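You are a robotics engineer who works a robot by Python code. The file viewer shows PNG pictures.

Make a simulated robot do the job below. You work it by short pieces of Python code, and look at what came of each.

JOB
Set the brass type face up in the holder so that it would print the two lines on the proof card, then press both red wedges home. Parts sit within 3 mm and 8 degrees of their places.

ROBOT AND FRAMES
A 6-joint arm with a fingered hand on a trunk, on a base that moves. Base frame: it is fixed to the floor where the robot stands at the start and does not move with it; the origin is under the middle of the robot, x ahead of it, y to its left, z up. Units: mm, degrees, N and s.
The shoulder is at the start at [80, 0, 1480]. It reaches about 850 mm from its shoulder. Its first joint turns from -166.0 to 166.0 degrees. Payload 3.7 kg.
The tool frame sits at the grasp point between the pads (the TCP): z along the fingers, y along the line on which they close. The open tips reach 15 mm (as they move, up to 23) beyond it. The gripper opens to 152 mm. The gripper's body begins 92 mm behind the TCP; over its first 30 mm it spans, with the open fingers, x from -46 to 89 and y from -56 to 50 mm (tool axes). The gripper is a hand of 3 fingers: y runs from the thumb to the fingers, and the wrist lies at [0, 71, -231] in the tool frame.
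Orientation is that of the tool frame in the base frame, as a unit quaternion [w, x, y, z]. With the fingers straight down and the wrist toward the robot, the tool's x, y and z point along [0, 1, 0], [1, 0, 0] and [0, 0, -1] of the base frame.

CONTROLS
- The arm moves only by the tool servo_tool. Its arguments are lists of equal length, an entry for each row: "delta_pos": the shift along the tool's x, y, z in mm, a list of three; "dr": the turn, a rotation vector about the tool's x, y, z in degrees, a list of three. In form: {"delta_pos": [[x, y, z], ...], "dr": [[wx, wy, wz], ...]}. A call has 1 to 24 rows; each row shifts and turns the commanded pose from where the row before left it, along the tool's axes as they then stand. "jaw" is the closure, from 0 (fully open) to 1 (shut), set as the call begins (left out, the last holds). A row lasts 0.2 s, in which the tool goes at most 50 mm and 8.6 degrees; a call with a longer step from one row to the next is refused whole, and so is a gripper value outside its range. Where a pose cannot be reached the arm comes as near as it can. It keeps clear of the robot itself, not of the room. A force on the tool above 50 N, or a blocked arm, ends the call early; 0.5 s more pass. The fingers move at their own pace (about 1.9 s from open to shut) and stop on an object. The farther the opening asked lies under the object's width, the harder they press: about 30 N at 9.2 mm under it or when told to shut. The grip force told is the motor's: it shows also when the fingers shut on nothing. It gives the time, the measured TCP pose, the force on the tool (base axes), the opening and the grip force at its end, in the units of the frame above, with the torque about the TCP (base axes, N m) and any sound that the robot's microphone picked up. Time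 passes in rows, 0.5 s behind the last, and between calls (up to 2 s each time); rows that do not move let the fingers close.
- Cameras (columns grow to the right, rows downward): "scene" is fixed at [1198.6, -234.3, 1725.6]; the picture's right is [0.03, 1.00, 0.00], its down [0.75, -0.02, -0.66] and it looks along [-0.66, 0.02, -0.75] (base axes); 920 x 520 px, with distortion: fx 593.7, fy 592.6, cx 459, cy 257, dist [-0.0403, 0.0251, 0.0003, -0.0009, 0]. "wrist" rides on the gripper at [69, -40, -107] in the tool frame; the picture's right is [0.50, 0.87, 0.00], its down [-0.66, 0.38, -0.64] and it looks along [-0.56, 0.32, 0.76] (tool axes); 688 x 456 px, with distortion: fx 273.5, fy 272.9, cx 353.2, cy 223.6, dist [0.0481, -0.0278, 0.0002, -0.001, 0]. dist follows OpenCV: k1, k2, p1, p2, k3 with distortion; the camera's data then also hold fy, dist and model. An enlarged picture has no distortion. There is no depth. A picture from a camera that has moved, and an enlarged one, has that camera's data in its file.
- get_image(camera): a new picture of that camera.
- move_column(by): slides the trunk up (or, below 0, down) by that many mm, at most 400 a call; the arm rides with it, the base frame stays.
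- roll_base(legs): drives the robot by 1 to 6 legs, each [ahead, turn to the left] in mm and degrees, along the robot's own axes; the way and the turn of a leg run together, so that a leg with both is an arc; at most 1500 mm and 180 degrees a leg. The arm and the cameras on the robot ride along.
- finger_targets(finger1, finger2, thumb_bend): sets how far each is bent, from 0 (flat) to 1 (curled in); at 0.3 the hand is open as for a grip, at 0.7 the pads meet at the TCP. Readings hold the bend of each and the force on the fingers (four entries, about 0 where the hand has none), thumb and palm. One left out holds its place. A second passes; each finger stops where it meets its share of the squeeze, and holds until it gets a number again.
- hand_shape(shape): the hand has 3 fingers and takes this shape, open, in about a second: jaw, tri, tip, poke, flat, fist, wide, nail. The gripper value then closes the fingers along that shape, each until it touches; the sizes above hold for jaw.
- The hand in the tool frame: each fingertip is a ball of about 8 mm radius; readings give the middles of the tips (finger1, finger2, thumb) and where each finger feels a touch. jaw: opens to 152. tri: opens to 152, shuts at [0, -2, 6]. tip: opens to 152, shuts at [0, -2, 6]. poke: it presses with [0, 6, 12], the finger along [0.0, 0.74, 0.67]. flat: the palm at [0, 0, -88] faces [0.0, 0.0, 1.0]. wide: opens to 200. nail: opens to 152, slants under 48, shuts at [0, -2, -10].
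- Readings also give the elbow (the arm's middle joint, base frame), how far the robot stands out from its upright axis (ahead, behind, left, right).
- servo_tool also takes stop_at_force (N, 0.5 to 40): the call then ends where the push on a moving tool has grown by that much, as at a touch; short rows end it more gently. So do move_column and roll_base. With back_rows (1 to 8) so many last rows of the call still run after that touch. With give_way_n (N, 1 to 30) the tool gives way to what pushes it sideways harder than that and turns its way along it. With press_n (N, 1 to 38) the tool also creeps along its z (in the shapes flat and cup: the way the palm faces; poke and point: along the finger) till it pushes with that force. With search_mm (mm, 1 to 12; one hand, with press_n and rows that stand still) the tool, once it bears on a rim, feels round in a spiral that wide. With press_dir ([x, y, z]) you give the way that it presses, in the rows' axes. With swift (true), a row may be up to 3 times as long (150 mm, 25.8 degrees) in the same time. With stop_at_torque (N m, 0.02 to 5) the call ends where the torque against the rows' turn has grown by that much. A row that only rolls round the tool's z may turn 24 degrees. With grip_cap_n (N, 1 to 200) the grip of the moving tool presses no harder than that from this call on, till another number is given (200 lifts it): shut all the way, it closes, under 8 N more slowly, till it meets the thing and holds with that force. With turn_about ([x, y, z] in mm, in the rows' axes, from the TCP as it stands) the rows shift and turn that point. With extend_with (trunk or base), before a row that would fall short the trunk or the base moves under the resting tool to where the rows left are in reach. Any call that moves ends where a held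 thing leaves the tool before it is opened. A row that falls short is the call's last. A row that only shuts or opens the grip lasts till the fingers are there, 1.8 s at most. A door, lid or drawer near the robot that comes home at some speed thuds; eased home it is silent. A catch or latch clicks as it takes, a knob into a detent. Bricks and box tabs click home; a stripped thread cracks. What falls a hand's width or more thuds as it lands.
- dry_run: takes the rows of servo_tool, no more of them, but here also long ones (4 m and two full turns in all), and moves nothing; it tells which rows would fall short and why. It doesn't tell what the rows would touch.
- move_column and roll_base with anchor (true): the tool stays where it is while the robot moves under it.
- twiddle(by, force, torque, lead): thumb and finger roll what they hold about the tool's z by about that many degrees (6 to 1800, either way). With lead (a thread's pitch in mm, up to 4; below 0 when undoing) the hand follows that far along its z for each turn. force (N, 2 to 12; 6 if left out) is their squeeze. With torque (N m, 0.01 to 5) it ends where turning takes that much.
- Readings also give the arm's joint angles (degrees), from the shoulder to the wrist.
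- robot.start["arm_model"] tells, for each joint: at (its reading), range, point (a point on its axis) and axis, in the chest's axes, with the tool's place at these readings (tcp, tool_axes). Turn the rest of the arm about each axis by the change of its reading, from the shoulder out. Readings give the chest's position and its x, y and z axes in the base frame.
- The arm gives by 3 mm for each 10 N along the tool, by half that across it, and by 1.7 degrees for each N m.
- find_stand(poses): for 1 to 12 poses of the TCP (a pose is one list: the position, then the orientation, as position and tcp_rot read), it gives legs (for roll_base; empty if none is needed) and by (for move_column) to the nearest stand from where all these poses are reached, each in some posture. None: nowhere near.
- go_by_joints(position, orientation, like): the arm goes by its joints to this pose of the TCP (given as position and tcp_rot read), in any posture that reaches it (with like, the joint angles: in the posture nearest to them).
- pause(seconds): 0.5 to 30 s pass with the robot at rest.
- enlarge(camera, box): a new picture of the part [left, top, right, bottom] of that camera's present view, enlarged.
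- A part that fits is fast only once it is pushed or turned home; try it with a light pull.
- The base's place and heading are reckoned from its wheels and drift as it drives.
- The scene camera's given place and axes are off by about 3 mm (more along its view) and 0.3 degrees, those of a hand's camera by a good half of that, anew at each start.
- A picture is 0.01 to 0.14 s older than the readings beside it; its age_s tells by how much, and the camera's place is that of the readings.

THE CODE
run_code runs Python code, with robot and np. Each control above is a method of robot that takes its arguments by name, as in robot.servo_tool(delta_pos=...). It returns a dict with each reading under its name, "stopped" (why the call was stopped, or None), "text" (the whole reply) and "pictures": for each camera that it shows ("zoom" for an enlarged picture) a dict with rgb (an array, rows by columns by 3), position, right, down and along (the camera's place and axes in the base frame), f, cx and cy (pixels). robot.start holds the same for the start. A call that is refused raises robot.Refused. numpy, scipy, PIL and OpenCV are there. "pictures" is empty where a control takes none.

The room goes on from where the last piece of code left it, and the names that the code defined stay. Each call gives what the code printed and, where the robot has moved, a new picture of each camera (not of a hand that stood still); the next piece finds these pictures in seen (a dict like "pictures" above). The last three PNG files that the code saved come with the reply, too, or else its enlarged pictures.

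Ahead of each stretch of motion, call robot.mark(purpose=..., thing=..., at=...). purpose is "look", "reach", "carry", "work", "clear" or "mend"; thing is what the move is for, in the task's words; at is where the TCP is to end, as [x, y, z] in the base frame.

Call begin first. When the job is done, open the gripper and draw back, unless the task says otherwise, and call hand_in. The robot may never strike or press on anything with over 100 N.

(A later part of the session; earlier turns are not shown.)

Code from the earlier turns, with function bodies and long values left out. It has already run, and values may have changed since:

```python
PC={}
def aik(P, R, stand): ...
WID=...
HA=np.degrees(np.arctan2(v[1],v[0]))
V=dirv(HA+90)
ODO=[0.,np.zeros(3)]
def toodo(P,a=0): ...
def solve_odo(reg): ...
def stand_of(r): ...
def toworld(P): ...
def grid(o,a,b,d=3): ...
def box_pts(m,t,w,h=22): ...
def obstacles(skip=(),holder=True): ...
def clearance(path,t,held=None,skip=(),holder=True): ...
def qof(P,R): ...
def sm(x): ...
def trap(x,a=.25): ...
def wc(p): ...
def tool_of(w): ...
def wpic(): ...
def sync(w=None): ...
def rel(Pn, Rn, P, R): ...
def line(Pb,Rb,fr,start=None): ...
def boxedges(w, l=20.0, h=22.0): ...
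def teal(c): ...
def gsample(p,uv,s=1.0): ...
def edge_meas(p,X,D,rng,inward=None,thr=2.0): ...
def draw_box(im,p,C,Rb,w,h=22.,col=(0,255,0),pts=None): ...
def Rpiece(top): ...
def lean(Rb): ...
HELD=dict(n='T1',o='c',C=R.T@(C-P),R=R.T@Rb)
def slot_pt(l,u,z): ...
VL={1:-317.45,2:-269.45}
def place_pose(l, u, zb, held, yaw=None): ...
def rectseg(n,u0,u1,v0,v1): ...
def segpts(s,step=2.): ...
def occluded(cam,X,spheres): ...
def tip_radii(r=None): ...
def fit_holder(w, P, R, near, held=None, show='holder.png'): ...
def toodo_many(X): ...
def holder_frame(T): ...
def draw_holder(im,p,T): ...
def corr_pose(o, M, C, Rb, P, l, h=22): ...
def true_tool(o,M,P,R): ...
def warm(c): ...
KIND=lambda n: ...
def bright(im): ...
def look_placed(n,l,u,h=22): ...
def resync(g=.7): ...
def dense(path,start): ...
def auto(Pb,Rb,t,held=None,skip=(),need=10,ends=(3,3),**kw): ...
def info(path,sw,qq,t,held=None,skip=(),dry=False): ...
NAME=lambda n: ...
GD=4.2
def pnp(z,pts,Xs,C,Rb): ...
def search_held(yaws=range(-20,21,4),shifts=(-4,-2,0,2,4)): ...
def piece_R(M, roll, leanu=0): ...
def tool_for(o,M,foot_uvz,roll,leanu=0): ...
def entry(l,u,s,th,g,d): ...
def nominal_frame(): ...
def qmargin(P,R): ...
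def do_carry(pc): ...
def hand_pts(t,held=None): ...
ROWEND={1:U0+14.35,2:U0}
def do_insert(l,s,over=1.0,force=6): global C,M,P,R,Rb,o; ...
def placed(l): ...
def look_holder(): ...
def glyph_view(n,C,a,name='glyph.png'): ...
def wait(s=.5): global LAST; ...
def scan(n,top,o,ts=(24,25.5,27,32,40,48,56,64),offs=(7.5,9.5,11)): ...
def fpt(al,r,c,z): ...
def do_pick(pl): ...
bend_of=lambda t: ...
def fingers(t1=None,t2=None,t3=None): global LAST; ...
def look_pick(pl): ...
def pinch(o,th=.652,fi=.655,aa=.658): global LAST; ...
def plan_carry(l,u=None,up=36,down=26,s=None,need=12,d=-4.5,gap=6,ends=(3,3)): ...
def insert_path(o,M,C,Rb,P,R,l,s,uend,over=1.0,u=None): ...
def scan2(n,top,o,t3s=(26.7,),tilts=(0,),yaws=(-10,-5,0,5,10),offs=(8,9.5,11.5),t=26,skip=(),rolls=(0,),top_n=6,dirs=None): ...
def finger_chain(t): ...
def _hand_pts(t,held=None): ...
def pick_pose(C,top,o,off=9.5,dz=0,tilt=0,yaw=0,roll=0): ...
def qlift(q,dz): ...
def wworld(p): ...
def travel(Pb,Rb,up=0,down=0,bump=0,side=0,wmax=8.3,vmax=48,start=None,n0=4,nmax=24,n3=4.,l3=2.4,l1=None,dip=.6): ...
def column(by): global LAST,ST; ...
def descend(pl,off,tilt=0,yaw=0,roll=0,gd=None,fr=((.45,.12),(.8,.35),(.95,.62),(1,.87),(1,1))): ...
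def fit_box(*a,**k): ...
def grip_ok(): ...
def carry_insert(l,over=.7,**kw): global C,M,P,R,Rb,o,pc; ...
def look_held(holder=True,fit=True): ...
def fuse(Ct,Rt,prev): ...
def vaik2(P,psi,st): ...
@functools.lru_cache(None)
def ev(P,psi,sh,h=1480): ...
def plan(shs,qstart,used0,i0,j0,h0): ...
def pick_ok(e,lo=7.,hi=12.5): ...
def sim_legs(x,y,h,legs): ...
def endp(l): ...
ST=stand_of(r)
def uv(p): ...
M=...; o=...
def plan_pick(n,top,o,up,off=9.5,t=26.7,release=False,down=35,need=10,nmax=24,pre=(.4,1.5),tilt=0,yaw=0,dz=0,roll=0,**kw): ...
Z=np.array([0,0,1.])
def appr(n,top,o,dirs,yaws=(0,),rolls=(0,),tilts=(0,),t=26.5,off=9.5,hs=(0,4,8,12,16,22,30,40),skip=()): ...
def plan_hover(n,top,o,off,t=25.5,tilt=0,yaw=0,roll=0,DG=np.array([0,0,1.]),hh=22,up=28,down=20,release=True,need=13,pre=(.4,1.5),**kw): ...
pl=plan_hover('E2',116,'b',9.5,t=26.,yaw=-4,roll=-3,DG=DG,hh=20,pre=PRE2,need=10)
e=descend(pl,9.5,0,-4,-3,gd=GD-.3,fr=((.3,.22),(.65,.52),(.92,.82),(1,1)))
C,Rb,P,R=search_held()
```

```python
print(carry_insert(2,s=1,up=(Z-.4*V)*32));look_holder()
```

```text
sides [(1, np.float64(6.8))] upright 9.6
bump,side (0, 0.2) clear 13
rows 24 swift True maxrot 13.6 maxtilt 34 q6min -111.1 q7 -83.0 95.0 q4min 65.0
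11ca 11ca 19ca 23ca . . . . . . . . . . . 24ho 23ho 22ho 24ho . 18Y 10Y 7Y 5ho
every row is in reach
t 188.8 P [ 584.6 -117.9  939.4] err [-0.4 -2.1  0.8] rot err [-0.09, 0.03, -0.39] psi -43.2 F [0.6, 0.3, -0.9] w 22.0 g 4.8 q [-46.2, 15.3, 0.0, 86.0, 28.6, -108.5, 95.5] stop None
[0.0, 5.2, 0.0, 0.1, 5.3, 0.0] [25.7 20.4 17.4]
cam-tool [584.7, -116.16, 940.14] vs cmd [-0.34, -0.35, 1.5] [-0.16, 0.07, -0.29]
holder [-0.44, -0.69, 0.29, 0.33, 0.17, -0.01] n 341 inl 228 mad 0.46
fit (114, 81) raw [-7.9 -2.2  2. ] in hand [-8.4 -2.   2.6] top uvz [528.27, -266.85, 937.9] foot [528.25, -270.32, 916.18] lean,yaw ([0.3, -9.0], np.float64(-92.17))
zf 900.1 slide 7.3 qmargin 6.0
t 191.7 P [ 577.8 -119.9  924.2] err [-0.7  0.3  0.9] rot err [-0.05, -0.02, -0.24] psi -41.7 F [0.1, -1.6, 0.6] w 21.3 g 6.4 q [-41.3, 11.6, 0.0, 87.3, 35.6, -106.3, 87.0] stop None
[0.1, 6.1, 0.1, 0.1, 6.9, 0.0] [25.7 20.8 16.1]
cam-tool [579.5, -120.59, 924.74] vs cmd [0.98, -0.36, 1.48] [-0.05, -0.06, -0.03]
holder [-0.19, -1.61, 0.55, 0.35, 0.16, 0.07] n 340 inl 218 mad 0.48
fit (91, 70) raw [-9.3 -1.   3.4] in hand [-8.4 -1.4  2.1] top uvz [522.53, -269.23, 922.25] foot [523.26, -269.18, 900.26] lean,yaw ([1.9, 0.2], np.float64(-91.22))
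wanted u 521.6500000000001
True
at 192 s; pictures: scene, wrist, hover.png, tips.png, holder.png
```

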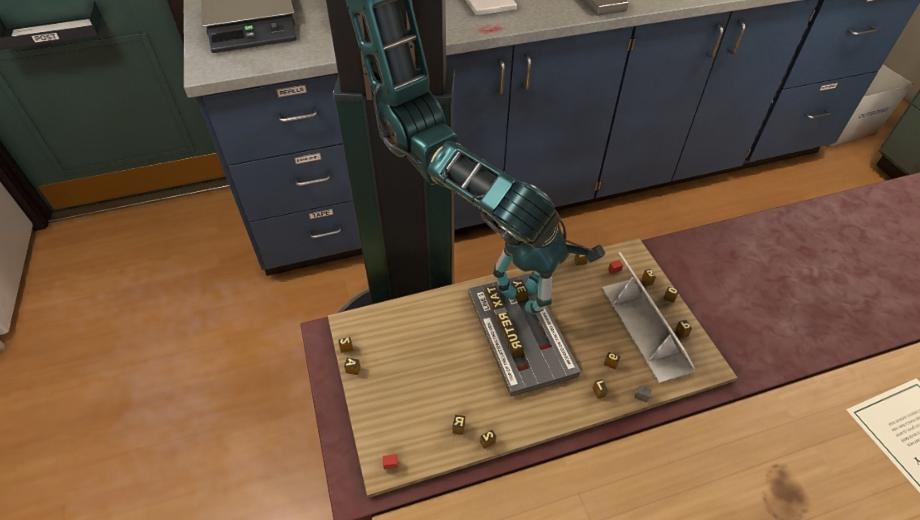

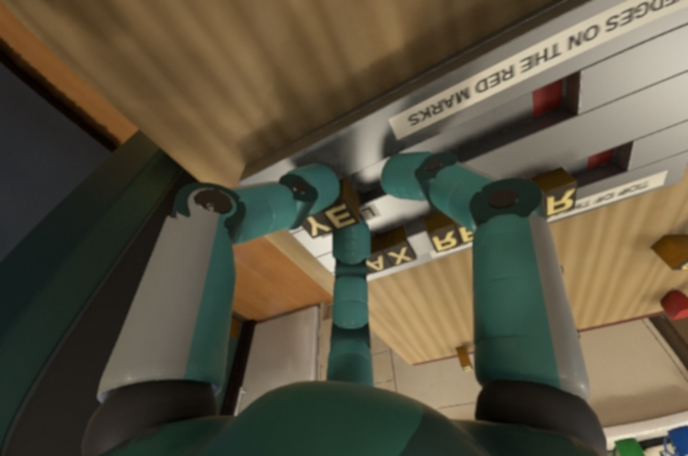

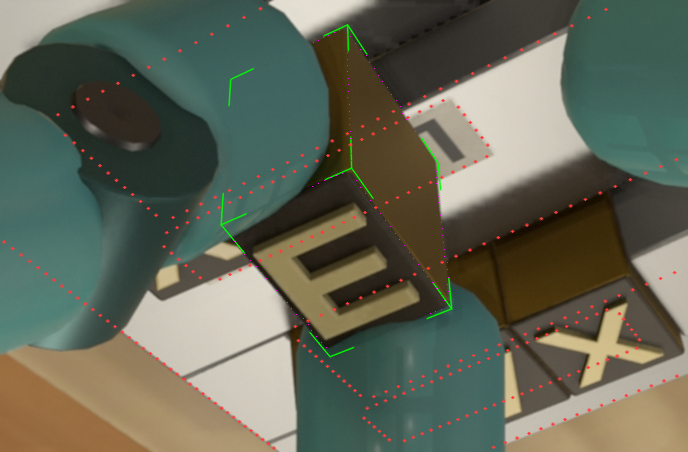

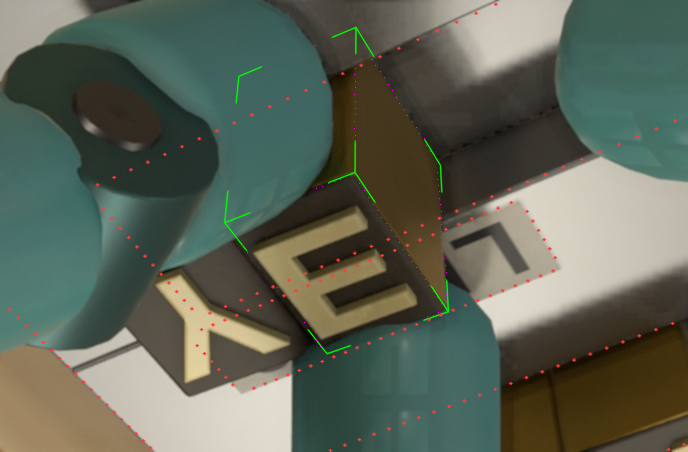

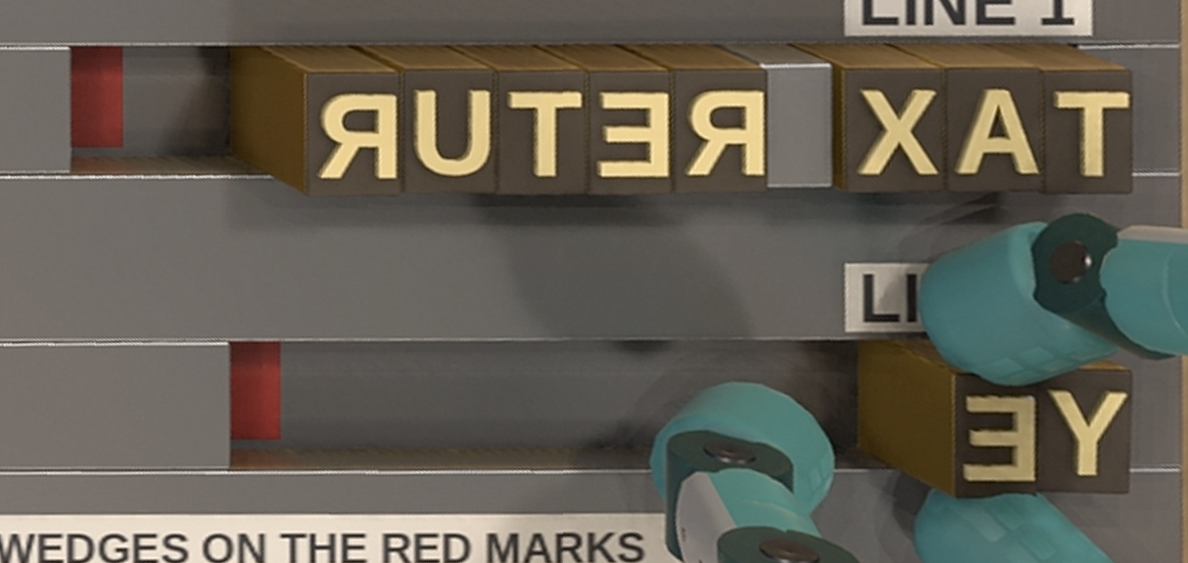

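```python
placed(2)
def relcl(ts=(24,25,26.5),pres=((0,0),(.8,.5),(2.2,2),(3,3))):
    # release clearance in the locally fitted holder frame
    o0,M0=nominal_frame();Pn=o0+M0@(M.T@(P-o));Rn=M0@M.T@R
    for t in ts: print(t,clearance([(Pn+a*V+b*Z,Rn) for a,b in pres],t,skip=(HELD['n'],),holder=False))
relcl()
scan2('A1',78.3,'b',t3s=(26.,),t=26.,yaws=(-12,-8,-4,0,4,8),top_n=6)
```

```text
24 [(-1, 'Y'), (-2, 'Y'), (-3, 'Y'), (-3, 'Y')]
25 [(0, 'Y'), (-1, 'Y'), (-2, 'Y'), (-2, 'Y')]
26.5 [(1, 'Y'), (0, 'Y'), (-1, 'Y'), (-1, 'Y')]
A1 (8, 26.0, 0, 0, -12, 9.5, np.float64(20.1), [(8, 'S1'), (8, 'S1'), (11, 'S1'), (18, 'S1'), (27, 'S1')])
A1 (8, 26.0, 0, 0, -12, 11.5, np.float64(19.9), [(8, 'S1'), (8, 'S1'), (12, 'S1'), (19, 'S1'), (27, 'S1')])
A1 (7, 26.0, 0, 0, -12, 8, np.float64(20.3), [(7, 'S1'), (8, 'S1'), (11, 'S1'), (18, 'S1'), (27, 'S1')])
A1 (6, 26.0, 0, 0, -8, 11.5, np.float64(22.3), [(6, 'S1'), (6, 'S1'), (10, 'S1'), (17, 'S1'), (26, 'S1')])
A1 (5, 26.0, 0, 0, -8, 9.5, np.float64(22.5), [(5, 'S1'), (6, 'S1'), (9, 'S1'), (17, 'S1'), (26, 'S1')])
A1 (5, 26.0, 0, 0, -8, 8, np.float64(22.6), [(5, 'S1'), (5, 'S1'), (9, 'S1'), (17, 'S1'), (26, 'S1')])
at 192 s; pictures: none, as the robot has not moved
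```

```python
def pre2(want=1.2):
    dv=float(np.clip(VL[2]+want-(M.T@(P-o))[1],-2.5,2.5));print('dv',round(dv,1));return (dv*.3*V+.5*Z,dv*V+2*Z)
def relcl(pre,t=26.,n=None):
    o0,M0=nominal_frame();Pn=o0+M0@(M.T@(P-o));Rn=M0@M.T@R
    print('line1',clearance([(Pn+d,Rn) for d in (0*Z,)+tuple(pre)],t,skip=[m for m in PC if m not in ('T1','A2','X','G1','R3','E1','T2','U','R1')],holder=False),'all',clearance([(Pn+d,Rn) for d in (0*Z,)+tuple(pre)],t,holder=False))
pre=pre2();relcl(pre)
pl=plan_pick('A1',78.3,'b',up=28,release=True,t=26.,off=9.5,yaw=-7,dz=.3,pre=pre)
```

```text
dv -2.5
line1 [(7, 'A2'), (6, 'A2'), (5, 'A2')] all [(1, 'E2'), (1, 'E2'), (3, 'E2')]
bump,side (12, 0) clear 15
rows 24 swift True maxrot 11.4 maxtilt 39 q6min -111.1 q7 88.0 -99.0 q4min 88.0
0ho 1ho 4Y 16E2 15E2 18R3 20T2 15U 18R1 . . . . . . . . . 20A1 20A1 18A1 9A1 2A1 2A1
every row is in reach
at 192 s; pictures: scene, wrist
```

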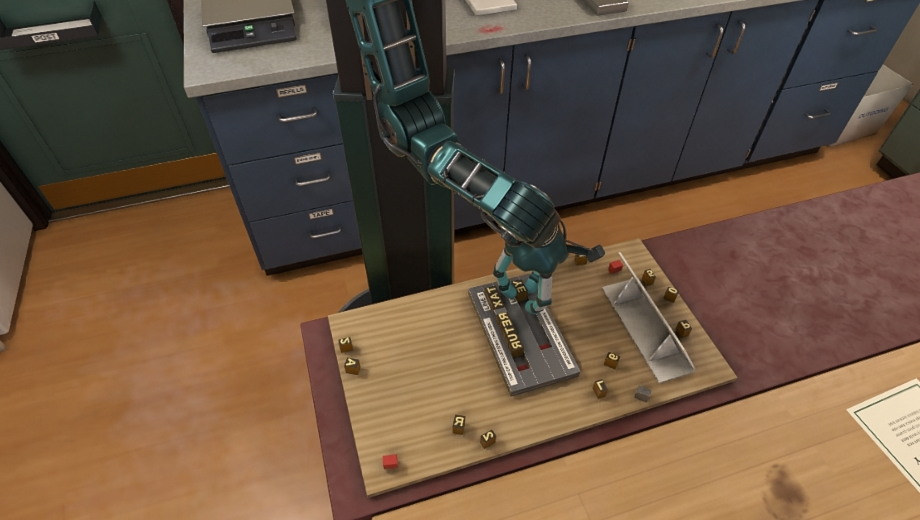

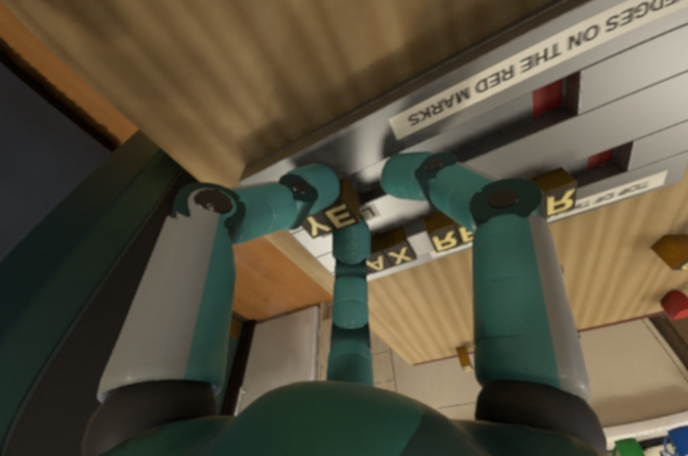

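```python
ODO[1]=np.array([-2.7,-11.3,.3])
pl=plan_pick('A1',78.3,'b',up=28,release=True,t=26.3,off=9.5,yaw=-7,dz=.3,pre=(-.5*V+.5*Z,-1.7*V+2*Z))
if pl['ok'] and min(pl['cl'])>=2:
    e=do_pick(pl);look_holder();print(e,pick_ok(e))
```

```text
bump,side (12, 0) clear 15
rows 24 swift True maxrot 11.4 maxtilt 39 q6min -111.1 q7 88.0 -99.0 q4min 87.0
0ho 1ho 6Y 17Y 16E2 18R3 20T2 15U 18R1 . . . . . . . . . 20A1 20A1 19A1 9A1 2A1 3A1
every row is in reach
t 196.9 P [ 694.4 -401.8  916.7] err [-0.9 -0.7  0.1] rot err [-0.12, 0.1, -0.07] psi 100.6 F [-0.2, -0.2, -0.5] w 38.3 g 0.1 q [-10.2, 9.4, 0.0, 87.4, -39.9, -92.0, -98.4] stop None
[[23.0, 13.8, 6.2], [-22.6, 12.4, 5.7], [-0.3, -26.4, 6.2]] [0.6, 0.6, 0.6] [0.0, 0.0, 0.0, 0.1, 0.0, 0.0]
cam-tool [694.78, -401.65, 915.5] vs cmd [-0.48, -0.58, -1.1] [-0.1, 0.1, -0.1]
rect [-1.1 -1.1  0. ] [15.45, 19.87, 5.27] box (165, 126) dz 0.3 scale 1.0046 yaw err 7.3 off 9.11 side -1.67 top in tool z 1.4
(np.float64(9.109253338287854), np.float64(-1.6697372196532771), np.float64(1.4007337980383454)) True
at 197 s; pictures: scene, wrist, pick.png, holder.png
```

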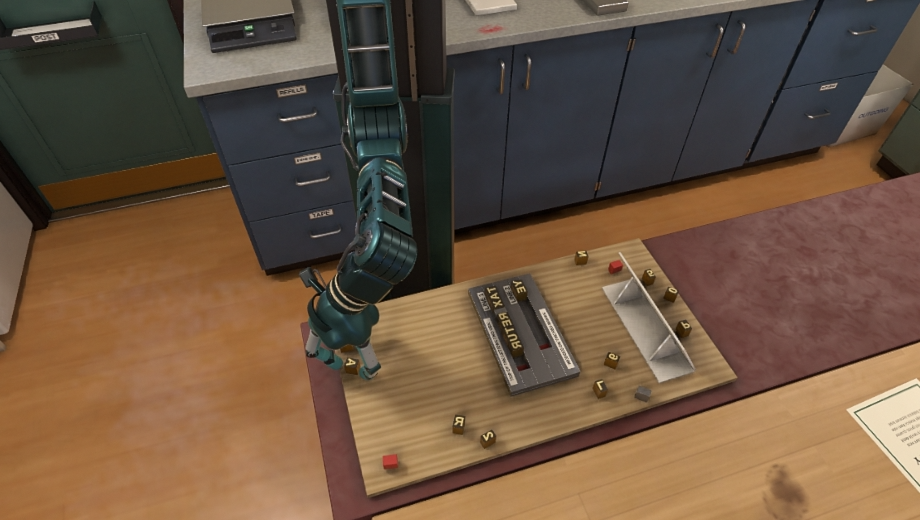

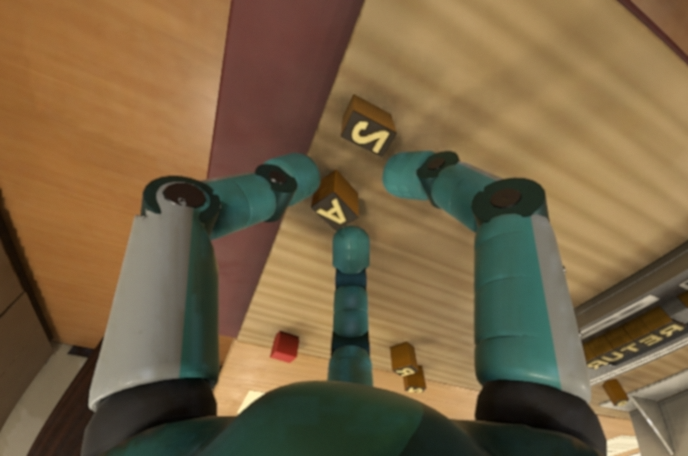

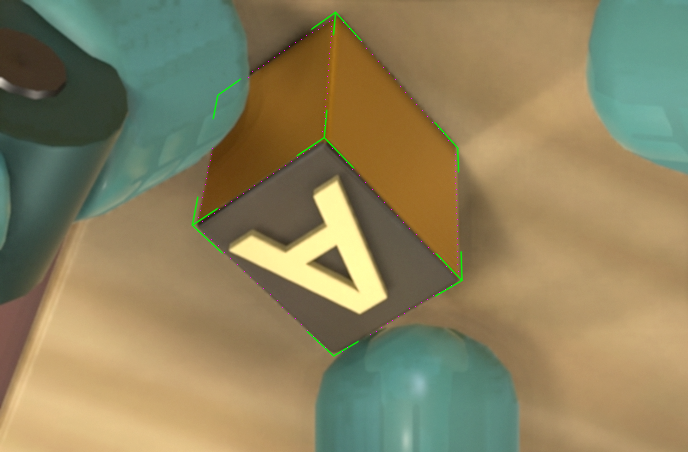

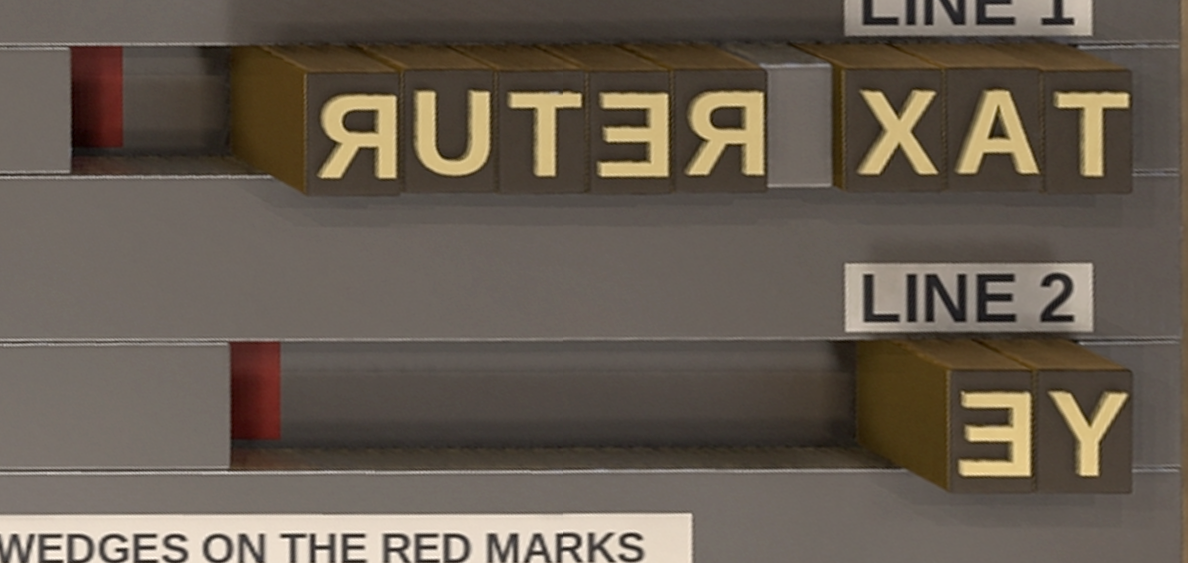

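```python
pinch('b',th=.654,fi=.659);C,Rb,P,R=search_held()
if grip_ok():
    print(carry_insert(2,s=1));look_holder()
```

```text
t 198.2 bend [0.6, 0.64, 0.64] forces [0.0, 6.3, 0.0, 0.1, 6.2, 0.1] tips [[23.0, 13.8, 6.2], [-15.6, 8.7, 7.5], [-0.2, -17.9, 4.7]] [26.8 17.9 17.9] touch [None, [-14.1, 4.0, 6.4], [-2.7, -13.6, 6.7]] g 6.0 F [0.5, 0.4, 0.1] None
fit (116, 104) in hand [-6.8 -3.7  1.1] [ 702.1 -403.7  914.4] lean ([0.3, 2.4], np.float64(75.23)) turned -2.6
sides [(1, np.float64(10.3))] upright 13.1
bump,side (12, 0) clear 16
rows 23 swift True maxrot 11.5 maxtilt 40 q6min -109.0 q7 -99.0 96.0 q4min 85.0
4S1 13S1 . . . . . . . . . . . . . 20R1 16U 19E1 . 16E2 8E2 6E2 5ho
every row is in reach
t 203.2 P [ 600.6 -116.5  936.2] err [ 0.2 -0.5 -0.9] rot err [-0.24, 0.27, -0.21] psi -49.0 F [0.5, 0.3, -0.6] w 24.0 g 6.0 q [-42.5, 15.4, 0.0, 85.2, 31.2, -104.7, 95.8] stop None
[0.1, 5.8, 0.0, 0.0, 5.9, 0.0] [26.8 17.9 18.5]
cam-tool [601.94, -116.93, 936.72] vs cmd [1.53, -0.96, -0.42] [0.0, 0.18, -0.19]
holder [-1.37, -0.99, 0.22, 0.68, 0.19, 0.05] n 329 inl 206 mad 0.37
fit (117, 81) raw [-7.5 -2.5  0.8] in hand [-6.9 -2.8 -0. ] top uvz [545.24, -268.82, 936.33] foot [545.4, -270.82, 914.43] lean,yaw ([0.6, -5.2], np.float64(-92.66))
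zf 901.7 slide 10.0 qmargin 9.1
t 206.0 P [ 591.4 -118.6  924.4] err [ 0.4  0.1 -0.1] rot err [-0.01, 0.21, -0.2] psi -46.7 F [1.6, -0.6, -0.8] w 23.6 g 6.1 q [-40.1, 13.0, 0.0, 85.4, 35.7, -104.0, 90.2] stop None
[0.0, 6.2, 0.1, 0.1, 5.9, 0.0] [26.8 19.8 16.8]
cam-tool [592.78, -118.58, 924.48] vs cmd [1.82, 0.12, -0.02] [0.05, 0.17, -0.2]
holder [-1.26, -0.82, -0.42, 0.28, 0.09, -0.03] n 319 inl 218 mad 0.42
fit (105, 71) raw [-7.  -2.5 -0. ] in hand [-7.5 -2.2  0.8] top uvz [535.56, -269.42, 924.06] foot [536.1, -269.35, 902.06] lean,yaw ([1.4, 0.2], np.float64(-91.07))
wanted u 536.125
True
at 206 s; pictures: scene, wrist, hover.png, tips.png, holder.png
```

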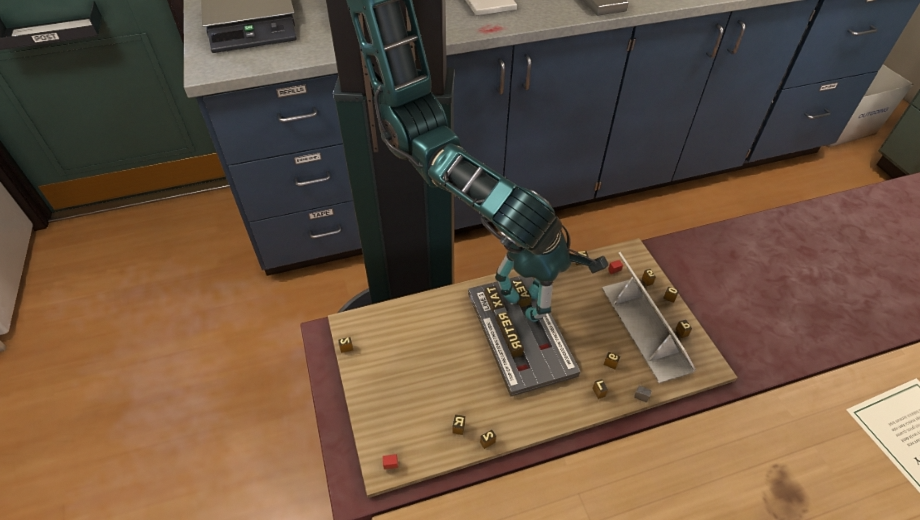

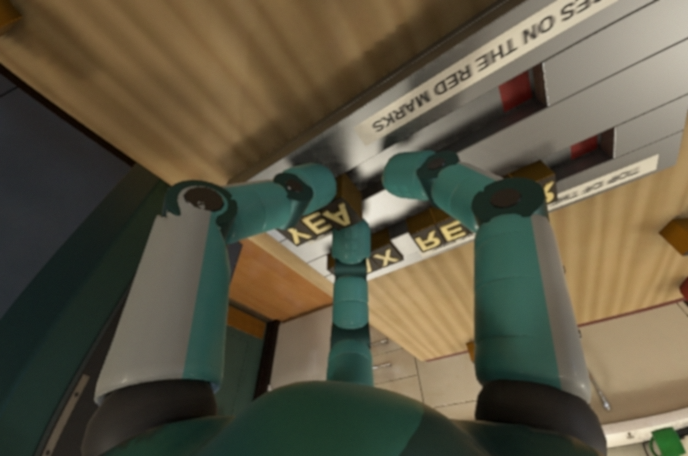

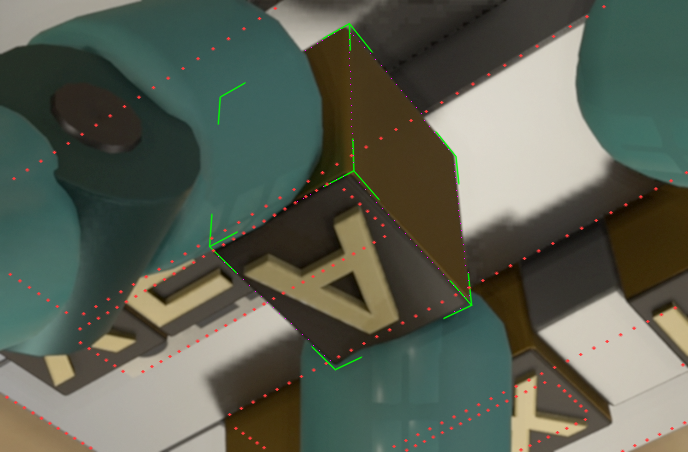

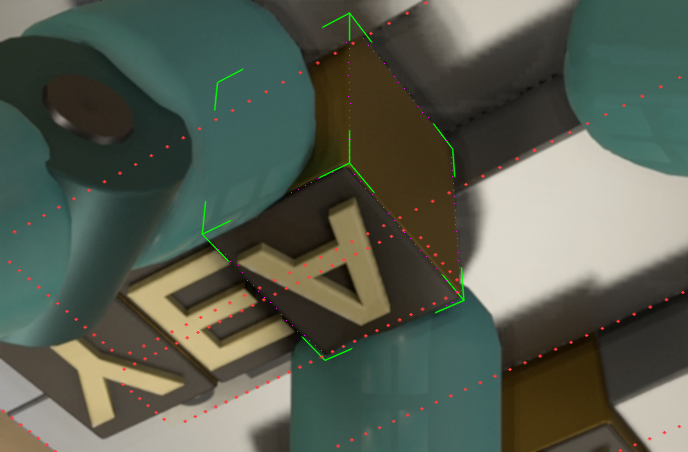

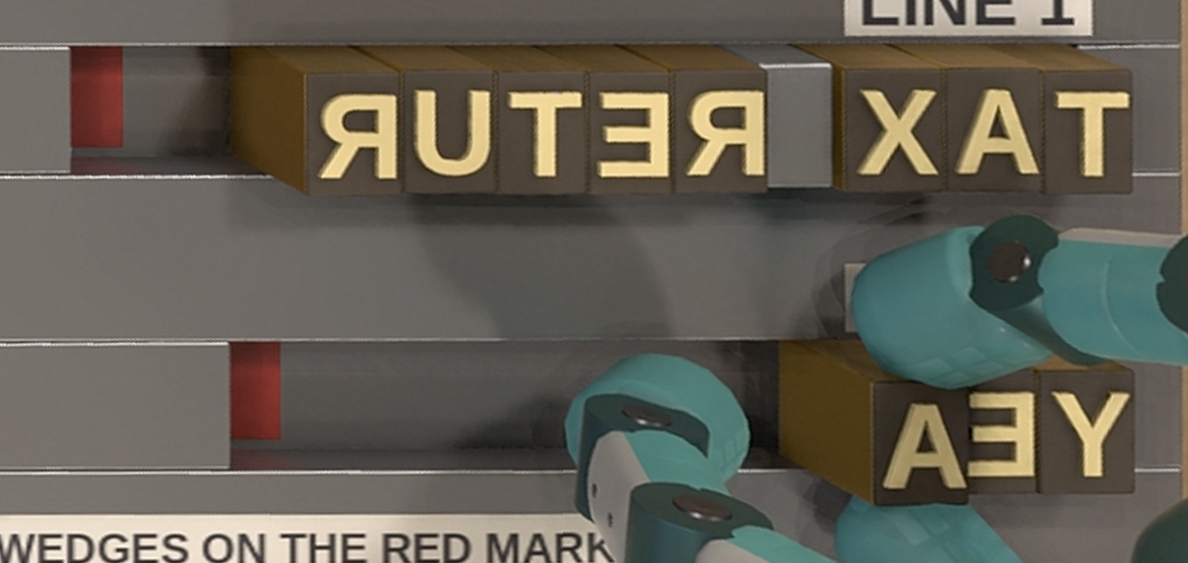

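```python
placed(2)
def margins(n,top,l,opts='abc',trunks=(1480,1440,1400,1340,1280),yaws=(-8,0,8),t=26.3,u=None):
    global ST
    ST0=ST;C,a=toodo(PC[n][0],top);o0,M0=nominal_frame();u=u or ROWEND[l]+6+WID[n]/2
    for op in opts:
        for tr in trunks:
            ST=(*ST0[:3],tr);s=''
            for y in yaws:
                Pg,Rg=pick_pose(C,a,op,9.5,2,0,y);s+=f' y{y}: {qmargin(Pg,Rg):.0f}/{min(clearance([(Pg,Rg),(Pg+10*Z,Rg),(Pg+20*Z,Rg)],t,skip=(n,)))[0]} q7 {aik(Pg,Rg,ST)[0][6]:.0f}'
            Cp=o0+M0@[u,VL[l],922];Pp,Rp=pick_pose(Cp,HA-90+ODO[0],op,8,2)
            s+=f' | place {qmargin(Pp,Rp):.0f} q7 {aik(Pp,Rp,ST)[0][6]:.0f}'
            for ro in (8.5,-8.5):
                Pp,Rp=pick_pose(Cp+14*Z,HA-90+ODO[0],op,8,2,0,0,ro);s+=f' r{ro}: {qmargin(Pp,Rp):.0f}'
            print(n,op,tr,s)
    ST=ST0
margins('R2',167.9,2,trunks=(1480,1440,1400))
```

```text
R2 a 1480  y-8: -33/23 q7 -44 y0: -25/19 q7 -49 y8: -15/16 q7 -55 | place 26 q7 -146 r8.5: 22 r-8.5: 26
R2 a 1440  y-8: -3/23 q7 -45 y0: 6/19 q7 -55 y8: 16/16 q7 -64 | place 22 q7 -150 r8.5: 20 r-8.5: 22
R2 a 1400  y-8: 2/23 q7 -55 y0: 5/19 q7 -63 y8: 7/16 q7 -71 | place 20 q7 -152 r8.5: 18 r-8.5: 18
R2 b 1480  y-8: -1/23 q7 -173 y0: -2/19 q7 174 y8: 9/16 q7 163 | place 11 q7 83 r8.5: 9 r-8.5: 8
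R2 b 1440  y-8: -2/23 q7 -174 y0: -3/19 q7 175 y8: 7/16 q7 165 | place 4 q7 88 r8.5: 3 r-8.5: 1
R2 b 1400  y-8: -3/23 q7 -175 y0: -4/19 q7 176 y8: 6/16 q7 166 | place -2 q7 94 r8.5: -2 r-8.5: -5
R2 c 1480  y-8: -22/23 q7 50 y0: -34/19 q7 44 y8: -45/16 q7 39 | place -10 q7 -36 r8.5: -11 r-8.5: -13
R2 c 1440  y-8: 8/23 q7 57 y0: -4/19 q7 46 y8: -15/16 q7 40 | place -18 q7 -41 r8.5: -19 r-8.5: -21
R2 c 1400  y-8: 4/23 q7 64 y0: 3/19 q7 56 y8: 3/16 q7 47 | place -25 q7 -46 r8.5: -26 r-8.5: -28
at 206 s; pictures: none, as the robot has not moved
```

```python
for n,tops,l,u in (('G2',(64.2,244.2),2,570),('N',(-84.7,95.3),1,644),('S2',(118.5,),2,582),('n0',(58.1,238.1),2,594),('S1',(-75.1,),2,606),('n6',(61.2,),2,616),('W1',(96.2,276.2),1,654),('W2',(110.9,290.9),2,628)):
    for top in tops:
        print('--',n,top);margins(n,top,l,opts='ab',trunks=(1480,1400,1320) if n in('G2','n6','n0') else (1480,),u=u)
```

```text
-- G2 64.2
G2 a 1480  y-8: -142/-5 q7 63 y0: -153/-1 q7 57 y8: -163/4 q7 52 | place 25 q7 -147 r8.5: 21 r-8.5: 25
G2 a 1400  y-8: -90/-5 q7 67 y0: -101/-1 q7 61 y8: -112/4 q7 55 | place 19 q7 -153 r8.5: 18 r-8.5: 17
G2 a 1320  y-8: -51/-5 q7 71 y0: -62/-1 q7 65 y8: -73/4 q7 58 | place 13 q7 -159 r8.5: 15 r-8.5: 10
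G2 b 1480  y-8: -190/-5 q7 -36 y0: -180/-1 q7 -42 y8: -168/4 q7 -48 | place 12 q7 81 r8.5: 9 r-8.5: 9
G2 b 1400  y-8: -141/-5 q7 -39 y0: -130/-1 q7 -45 y8: -118/4 q7 -51 | place -1 q7 93 r8.5: -2 r-8.5: -4
G2 b 1320  y-8: -103/-5 q7 -41 y0: -92/-1 q7 -48 y8: -79/4 q7 -55 | place -12 q7 106 r8.5: -10 r-8.5: -16
-- G2 244.2
G2 a 1480  y-8: -107/16 q7 -80 y0: -96/17 q7 -86 y8: -86/15 q7 -92 | place 25 q7 -147 r8.5: 21 r-8.5: 25
G2 a 1400  y-8: -54/16 q7 -85 y0: -42/17 q7 -91 y8: -31/15 q7 -97 | place 19 q7 -153 r8.5: 18 r-8.5: 17
G2 a 1320  y-8: -13/16 q7 -89 y0: -0/17 q7 -96 y8: 11/15 q7 -109 | place 13 q7 -159 r8.5: 15 r-8.5: 10
G2 b 1480  y-8: -60/16 q7 107 y0: -72/17 q7 99 y8: -84/15 q7 93 | place 12 q7 81 r8.5: 9 r-8.5: 9
G2 b 1400  y-8: -3/16 q7 112 y0: -16/17 q7 105 y8: -29/15 q7 98 | place -1 q7 93 r8.5: -2 r-8.5: -4
G2 b 1320  y-8: 40/16 q7 129 y0: 27/17 q7 120 y8: 13/15 q7 110 | place -12 q7 106 r8.5: -10 r-8.5: -16
-- N -84.7
N a 1480  y-8: 28/22 q7 -103 y0: 33/25 q7 -110 y8: 38/17 q7 -117 | place 13 q7 -159 r8.5: 8 r-8.5: 15
N b 1480  y-8: 38/22 q7 117 y0: 33/25 q7 110 y8: 29/17 q7 103 | place 14 q7 69 r8.5: 10 r-8.5: 12
-- N 95.3
N a 1480  y-8: 6/13 q7 68 y0: 2/14 q7 61 y8: -1/15 q7 54 | place 13 q7 -159 r8.5: 8 r-8.5: 15
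N b 1480  y-8: -2/13 q7 -49 y0: 0/14 q7 -57 y8: 4/15 q7 -64 | place 14 q7 69 r8.5: 10 r-8.5: 12
-- S2 118.5
S2 a 1480  y-8: -108/8 q7 -1 y0: -107/3 q7 -8 y8: -105/-2 q7 -15 | place 24 q7 -148 r8.5: 20 r-8.5: 25
S2 b 1480  y-8: 24/8 q7 -102 y0: 35/3 q7 -111 y8: 44/-2 q7 -120 | place 12 q7 80 r8.5: 10 r-8.5: 10
-- n0 58.1
n0 a 1480  y-8: -55/7 q7 80 y0: -66/10 q7 74 y8: -77/10 q7 69 | place 23 q7 -149 r8.5: 19 r-8.5: 24
n0 a 1400  y-8: 1/7 q7 87 y0: -10/10 q7 79 y8: -22/10 q7 73 | place 17 q7 -155 r8.5: 16 r-8.5: 16
n0 a 1320  y-8: 22/7 q7 103 y0: 19/10 q7 95 y8: 16/10 q7 87 | place 12 q7 -160 r8.5: 14 r-8.5: 9
n0 b 1480  y-8: -163/7 q7 -13 y0: -157/10 q7 -20 y8: -150/10 q7 -27 | place 13 q7 79 r8.5: 11 r-8.5: 11
n0 b 1400  y-8: -113/7 q7 -14 y0: -107/10 q7 -22 y8: -99/10 q7 -29 | place 0 q7 91 r8.5: -0 r-8.5: -3
n0 b 1320  y-8: -74/7 q7 -16 y0: -68/10 q7 -23 y8: -61/10 q7 -31 | place -10 q7 103 r8.5: -9 r-8.5: -14
-- n0 238.1
n0 a 1480  y-8: -93/1 q7 -61 y0: -83/2 q7 -66 y8: -72/4 q7 -72 | place 23 q7 -149 r8.5: 19 r-8.5: 24
n0 a 1400  y-8: -39/1 q7 -65 y0: -28/2 q7 -70 y8: -16/4 q7 -76 | place 17 q7 -155 r8.5: 16 r-8.5: 16
n0 a 1320  y-8: 2/1 q7 -72 y0: 14/2 q7 -82 y8: 18/4 q7 -91 | place 12 q7 -160 r8.5: 14 r-8.5: 9
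n0 b 1480  y-8: 18/1 q7 150 y0: 11/2 q7 136 y8: 3/4 q7 121 | place 13 q7 79 r8.5: 11 r-8.5: 11
n0 b 1400  y-8: 14/1 q7 158 y0: 24/2 q7 148 y8: 34/4 q7 138 | place 0 q7 91 r8.5: -0 r-8.5: -3
n0 b 1320  y-8: 10/1 q7 162 y0: 19/2 q7 153 y8: 27/4 q7 145 | place -10 q7 103 r8.5: -9 r-8.5: -14
-- S1 -75.1
S1 a 1480  y-8: 13/139 q7 159 y0: 23/138 q7 149 y8: 33/138 q7 139 | place 22 q7 -150 r8.5: 18 r-8.5: 24
S1 b 1480  y-8: -8/139 q7 47 y0: -11/138 q7 40 y8: -13/138 q7 32 | place 14 q7 78 r8.5: 11 r-8.5: 12
-- n6 61.2
n6 a 1480  y-8: -46/6 q7 64 y0: -56/12 q7 58 y8: -66/19 q7 53 | place 22 q7 -150 r8.5: 18 r-8.5: 23
n6 a 1400  y-8: 11/6 q7 74 y0: 0/12 q7 63 y8: -10/19 q7 57 | place 16 q7 -156 r8.5: 15 r-8.5: 16
n6 a 1320  y-8: 6/6 q7 87 y0: 3/12 q7 80 y8: 0/19 q7 71 | place 12 q7 -160 r8.5: 13 r-8.5: 9
n6 b 1480  y-8: -104/6 q7 -31 y0: -94/12 q7 -37 y8: -84/19 q7 -43 | place 15 q7 77 r8.5: 12 r-8.5: 13
n6 b 1400  y-8: -50/6 q7 -33 y0: -40/12 q7 -40 y8: -29/19 q7 -46 | place 2 q7 88 r8.5: 1 r-8.5: -1
n6 b 1320  y-8: -9/6 q7 -36 y0: 1/12 q7 -45 y8: -2/19 q7 -56 | place -9 q7 100 r8.5: -8 r-8.5: -13
-- W1 96.2
W1 a 1480  y-8: -114/70 q7 5 y0: -114/65 q7 -2 y8: -113/60 q7 -9 | place 13 q7 -159 r8.5: 8 r-8.5: 15
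W1 b 1480  y-8: 8/70 q7 -92 y0: 20/65 q7 -102 y8: 30/60 q7 -111 | place 15 q7 68 r8.5: 12 r-8.5: 13
-- W1 276.2
W1 a 1480  y-8: 1/55 q7 -171 y0: -3/54 q7 175 y8: 10/54 q7 162 | place 13 q7 -159 r8.5: 8 r-8.5: 15
W1 b 1480  y-8: -90/55 q7 52 y0: -101/54 q7 47 y8: -110/54 q7 41 | place 15 q7 68 r8.5: 12 r-8.5: 13
-- W2 110.9
W2 a 1480  y-8: 12/10 q7 47 y0: 4/7 q7 39 y8: -2/2 q7 30 | place 21 q7 -151 r8.5: 17 r-8.5: 23
W2 b 1480  y-8: 15/10 q7 -57 y0: 16/7 q7 -65 y8: 19/2 q7 -73 | place 16 q7 75 r8.5: 13 r-8.5: 14
-- W2 290.9
W2 a 1480  y-8: 43/-9 q7 -114 y0: 47/-8 q7 -122 y8: 42/-8 q7 -130 | place 21 q7 -151 r8.5: 17 r-8.5: 23
W2 b 1480  y-8: 36/-9 q7 100 y0: 32/-8 q7 93 y8: 28/-8 q7 85 | place 16 q7 75 r8.5: 13 r-8.5: 14
at 206 s; pictures: none, as the robot has not moved
```

```python
pre=pre2();relcl(pre)
pl=plan_pick('R2',167.9,'b',up=28,release=True,t=26.3,off=9.5,yaw=7,dz=.9,pre=pre)
if pl['ok'] and min(pl['cl'])>=2:
    e=do_pick(pl);look_holder();print(e,pick_ok(e))
```

```text
dv -0.5
line1 [(6, 'A2'), (6, 'X'), (7, 'X')] all [(1, 'E2'), (2, 'E2'), (2, 'E2')]
bump,side (12, 0) clear 17
rows 23 swift False maxrot 8.3 maxtilt 10 q6min -108.4 q7 91.0 164.0 q4min 69.0
0ho 1ho 6E2 17E2 18A1 17A1 22T2 22U 22U 18R1 19R1 23R1 . . . . . 24R2 23R2 19R2 9R2 3R2 3R2
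every row is in reach
t 210.9 P [ 806.  -249.6  916.6] err [-1.5 -0.3 -0.6] rot err [-0.32, -0.07, 0.12] psi -155.7 F [0.7, -0.4, -0.2] w 34.4 g 0.1 q [-16.8, 21.8, 0.0, 69.6, 9.7, -52.6, 164.3] stop None
[[21.9, 12.8, 7.0], [-22.2, 13.5, 5.8], [0.1, -26.5, 5.4]] [0.61, 0.61, 0.61] [0.1, 0.0, 0.0, 0.0, 0.0, 0.0]
cam-tool [807.94, -249.1, 917.47] vs cmd [0.44, 0.16, 0.27] [-0.34, -0.04, 0.05]
rect [-0.5  0.1  0. ] [15.3, 19.78, 4.94] box (168, 135) dz 0.08 scale 1.004 yaw err -7.9 off 9.29 side 2.35 top in tool z 3.54
(np.float64(9.290788158114283), np.float64(2.348390731713062), np.float64(3.5394295402099942)) True
at 211 s; pictures: scene, wrist, pick.png, holder.png
```

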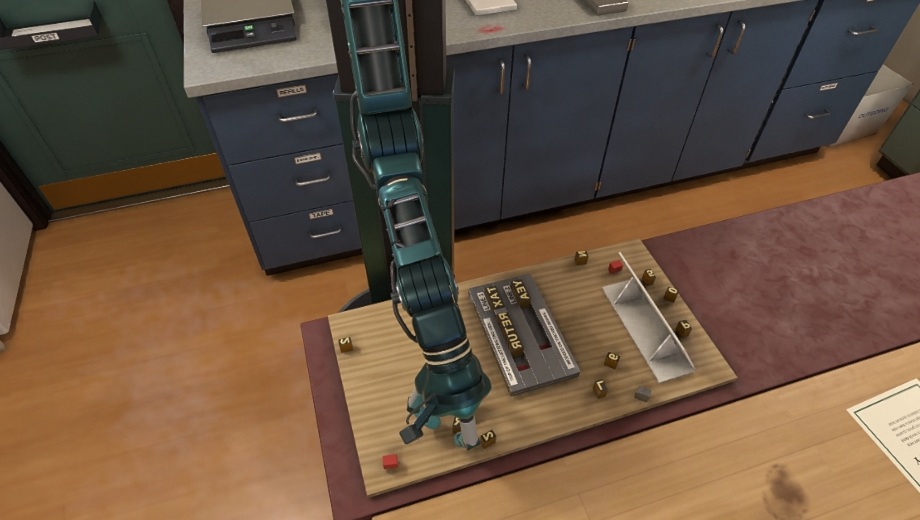

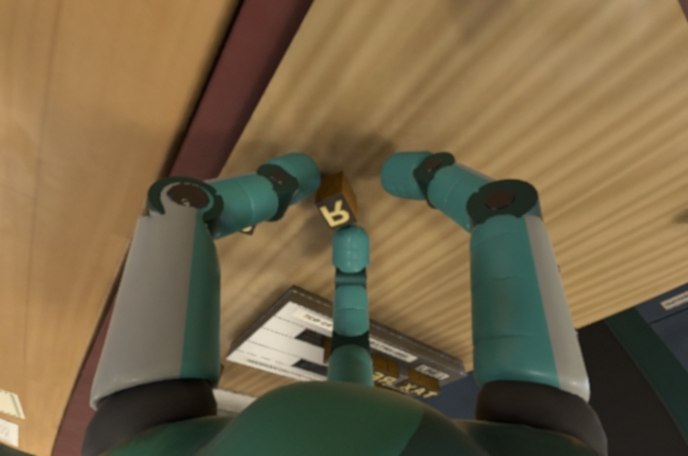

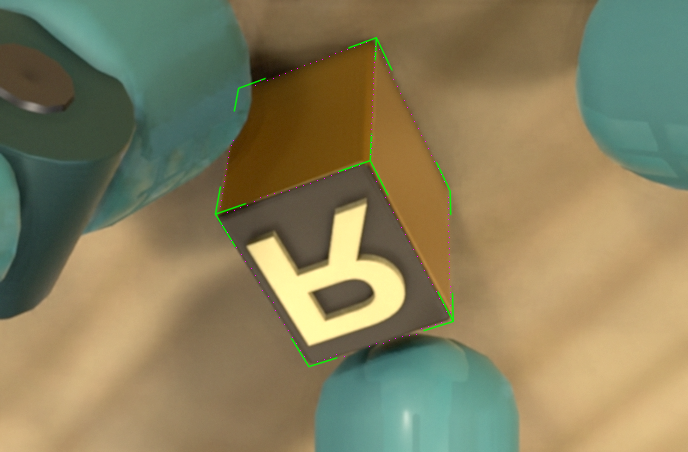

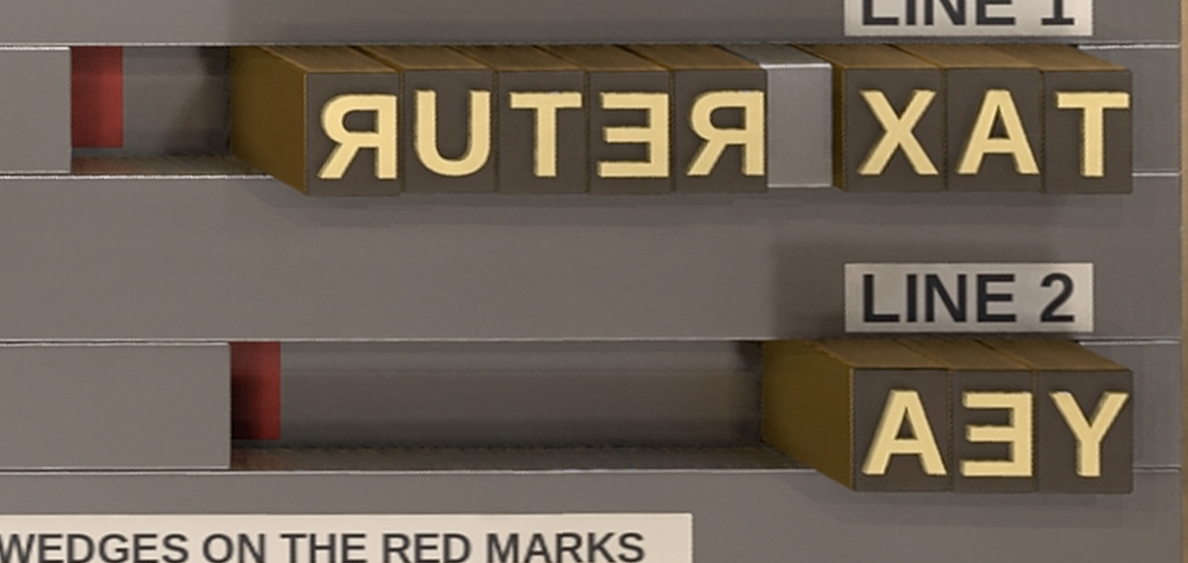

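```python
pinch('b',th=.654,fi=.659);C,Rb,P,R=search_held()
if grip_ok() and HELD['C'][2]<3.8:
    print(carry_insert(2,s=1));look_holder()
```

```text
t 212.2 bend [0.61, 0.64, 0.65] forces [0.0, 7.2, 0.0, 0.1, 7.2, 0.0] tips [[21.9, 12.8, 7.0], [-15.6, 7.8, 7.5], [-0.2, -17.8, 6.5]] [25.4 17.4 17.8] touch [None, [-13.7, 3.6, 6.9], [-3.0, -12.8, 6.0]] g 6.5 F [1.3, 0.1, -0.4] None
fit (116, 102) in hand [-7.8 -3.6  3.6] [ 807.9 -240.8  913.8] lean ([0.3, 1.4], np.float64(168.61)) turned 2.2
sides [(1, np.float64(5.8))] upright 8.1
bump,side (12, 0) clear 17
rows 23 swift False maxrot 7.9 maxtilt 14 q6min -110.9 q7 164.0 86.0 q4min 71.0
20S2 . . . . . . . . . . 22R1 17R1 17R1 18U 20T2 22T2 . . 19A1 11A1 7A1 5ho
every row is in reach
t 217.2 P [ 615.9 -109.4  939.4] err [ 0.6 -0.1  0.1] rot err [0.27, 0.28, -0.13] psi -38.6 F [-0.4, 0.1, -1.1] w 23.1 g 7.2 q [-41.6, 20.0, 0.0, 78.6, 32.0, -109.4, 85.5] stop None
[0.0, 7.1, 0.0, 0.1, 7.3, 0.1] [25.4 18.7 17.8]
cam-tool [616.52, -109.36, 939.33] vs cmd [1.24, -0.02, -0.0] [0.26, 0.15, 0.03]
holder [-1.27, -0.91, 0.01, 0.66, 0.14, 0.1] n 377 inl 282 mad 0.25
fit (113, 83) raw [-7.7 -3.6  3.4] in hand [-7.7 -3.6  3.5] top uvz [560.25, -267.28, 935.83] foot [560.17, -270.95, 914.14] lean,yaw ([-0.1, -9.6], np.float64(-90.44))
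zf 899.2 slide 9.3 qmargin 5.9
t 220.1 P [ 607.5 -115.3  925.9] err [ 0.6 -1.   0.9] rot err [0.13, -0.22, 0.02] psi -38.4 F [1.6, -0.1, 0.4] w 22.9 g 7.0 q [-36.7, 15.7, 0.0, 80.8, 39.2, -107.3, 78.5] stop None
[0.0, 7.4, 0.0, 0.0, 6.7, 0.1] [25.4 20.1 17.8]
cam-tool [607.31, -113.2, 926.17] vs cmd [0.42, 1.05, 1.15] [0.13, -0.21, -0.02]
holder [-2.49, -0.32, 0.43, 0.15, 0.07, 0.05] n 394 inl 286 mad 0.29
fit (98, 81) raw [-7.2 -3.5  2.4] in hand [-8.  -3.1  3.6] top uvz [551.48, -269.49, 921.82] foot [551.7, -269.07, 899.82] lean,yaw ([0.6, 1.1], np.float64(-90.2))
wanted u 551.5749999999999
True
at 220 s; pictures: scene, wrist, hover.png, tips.png, holder.png
```

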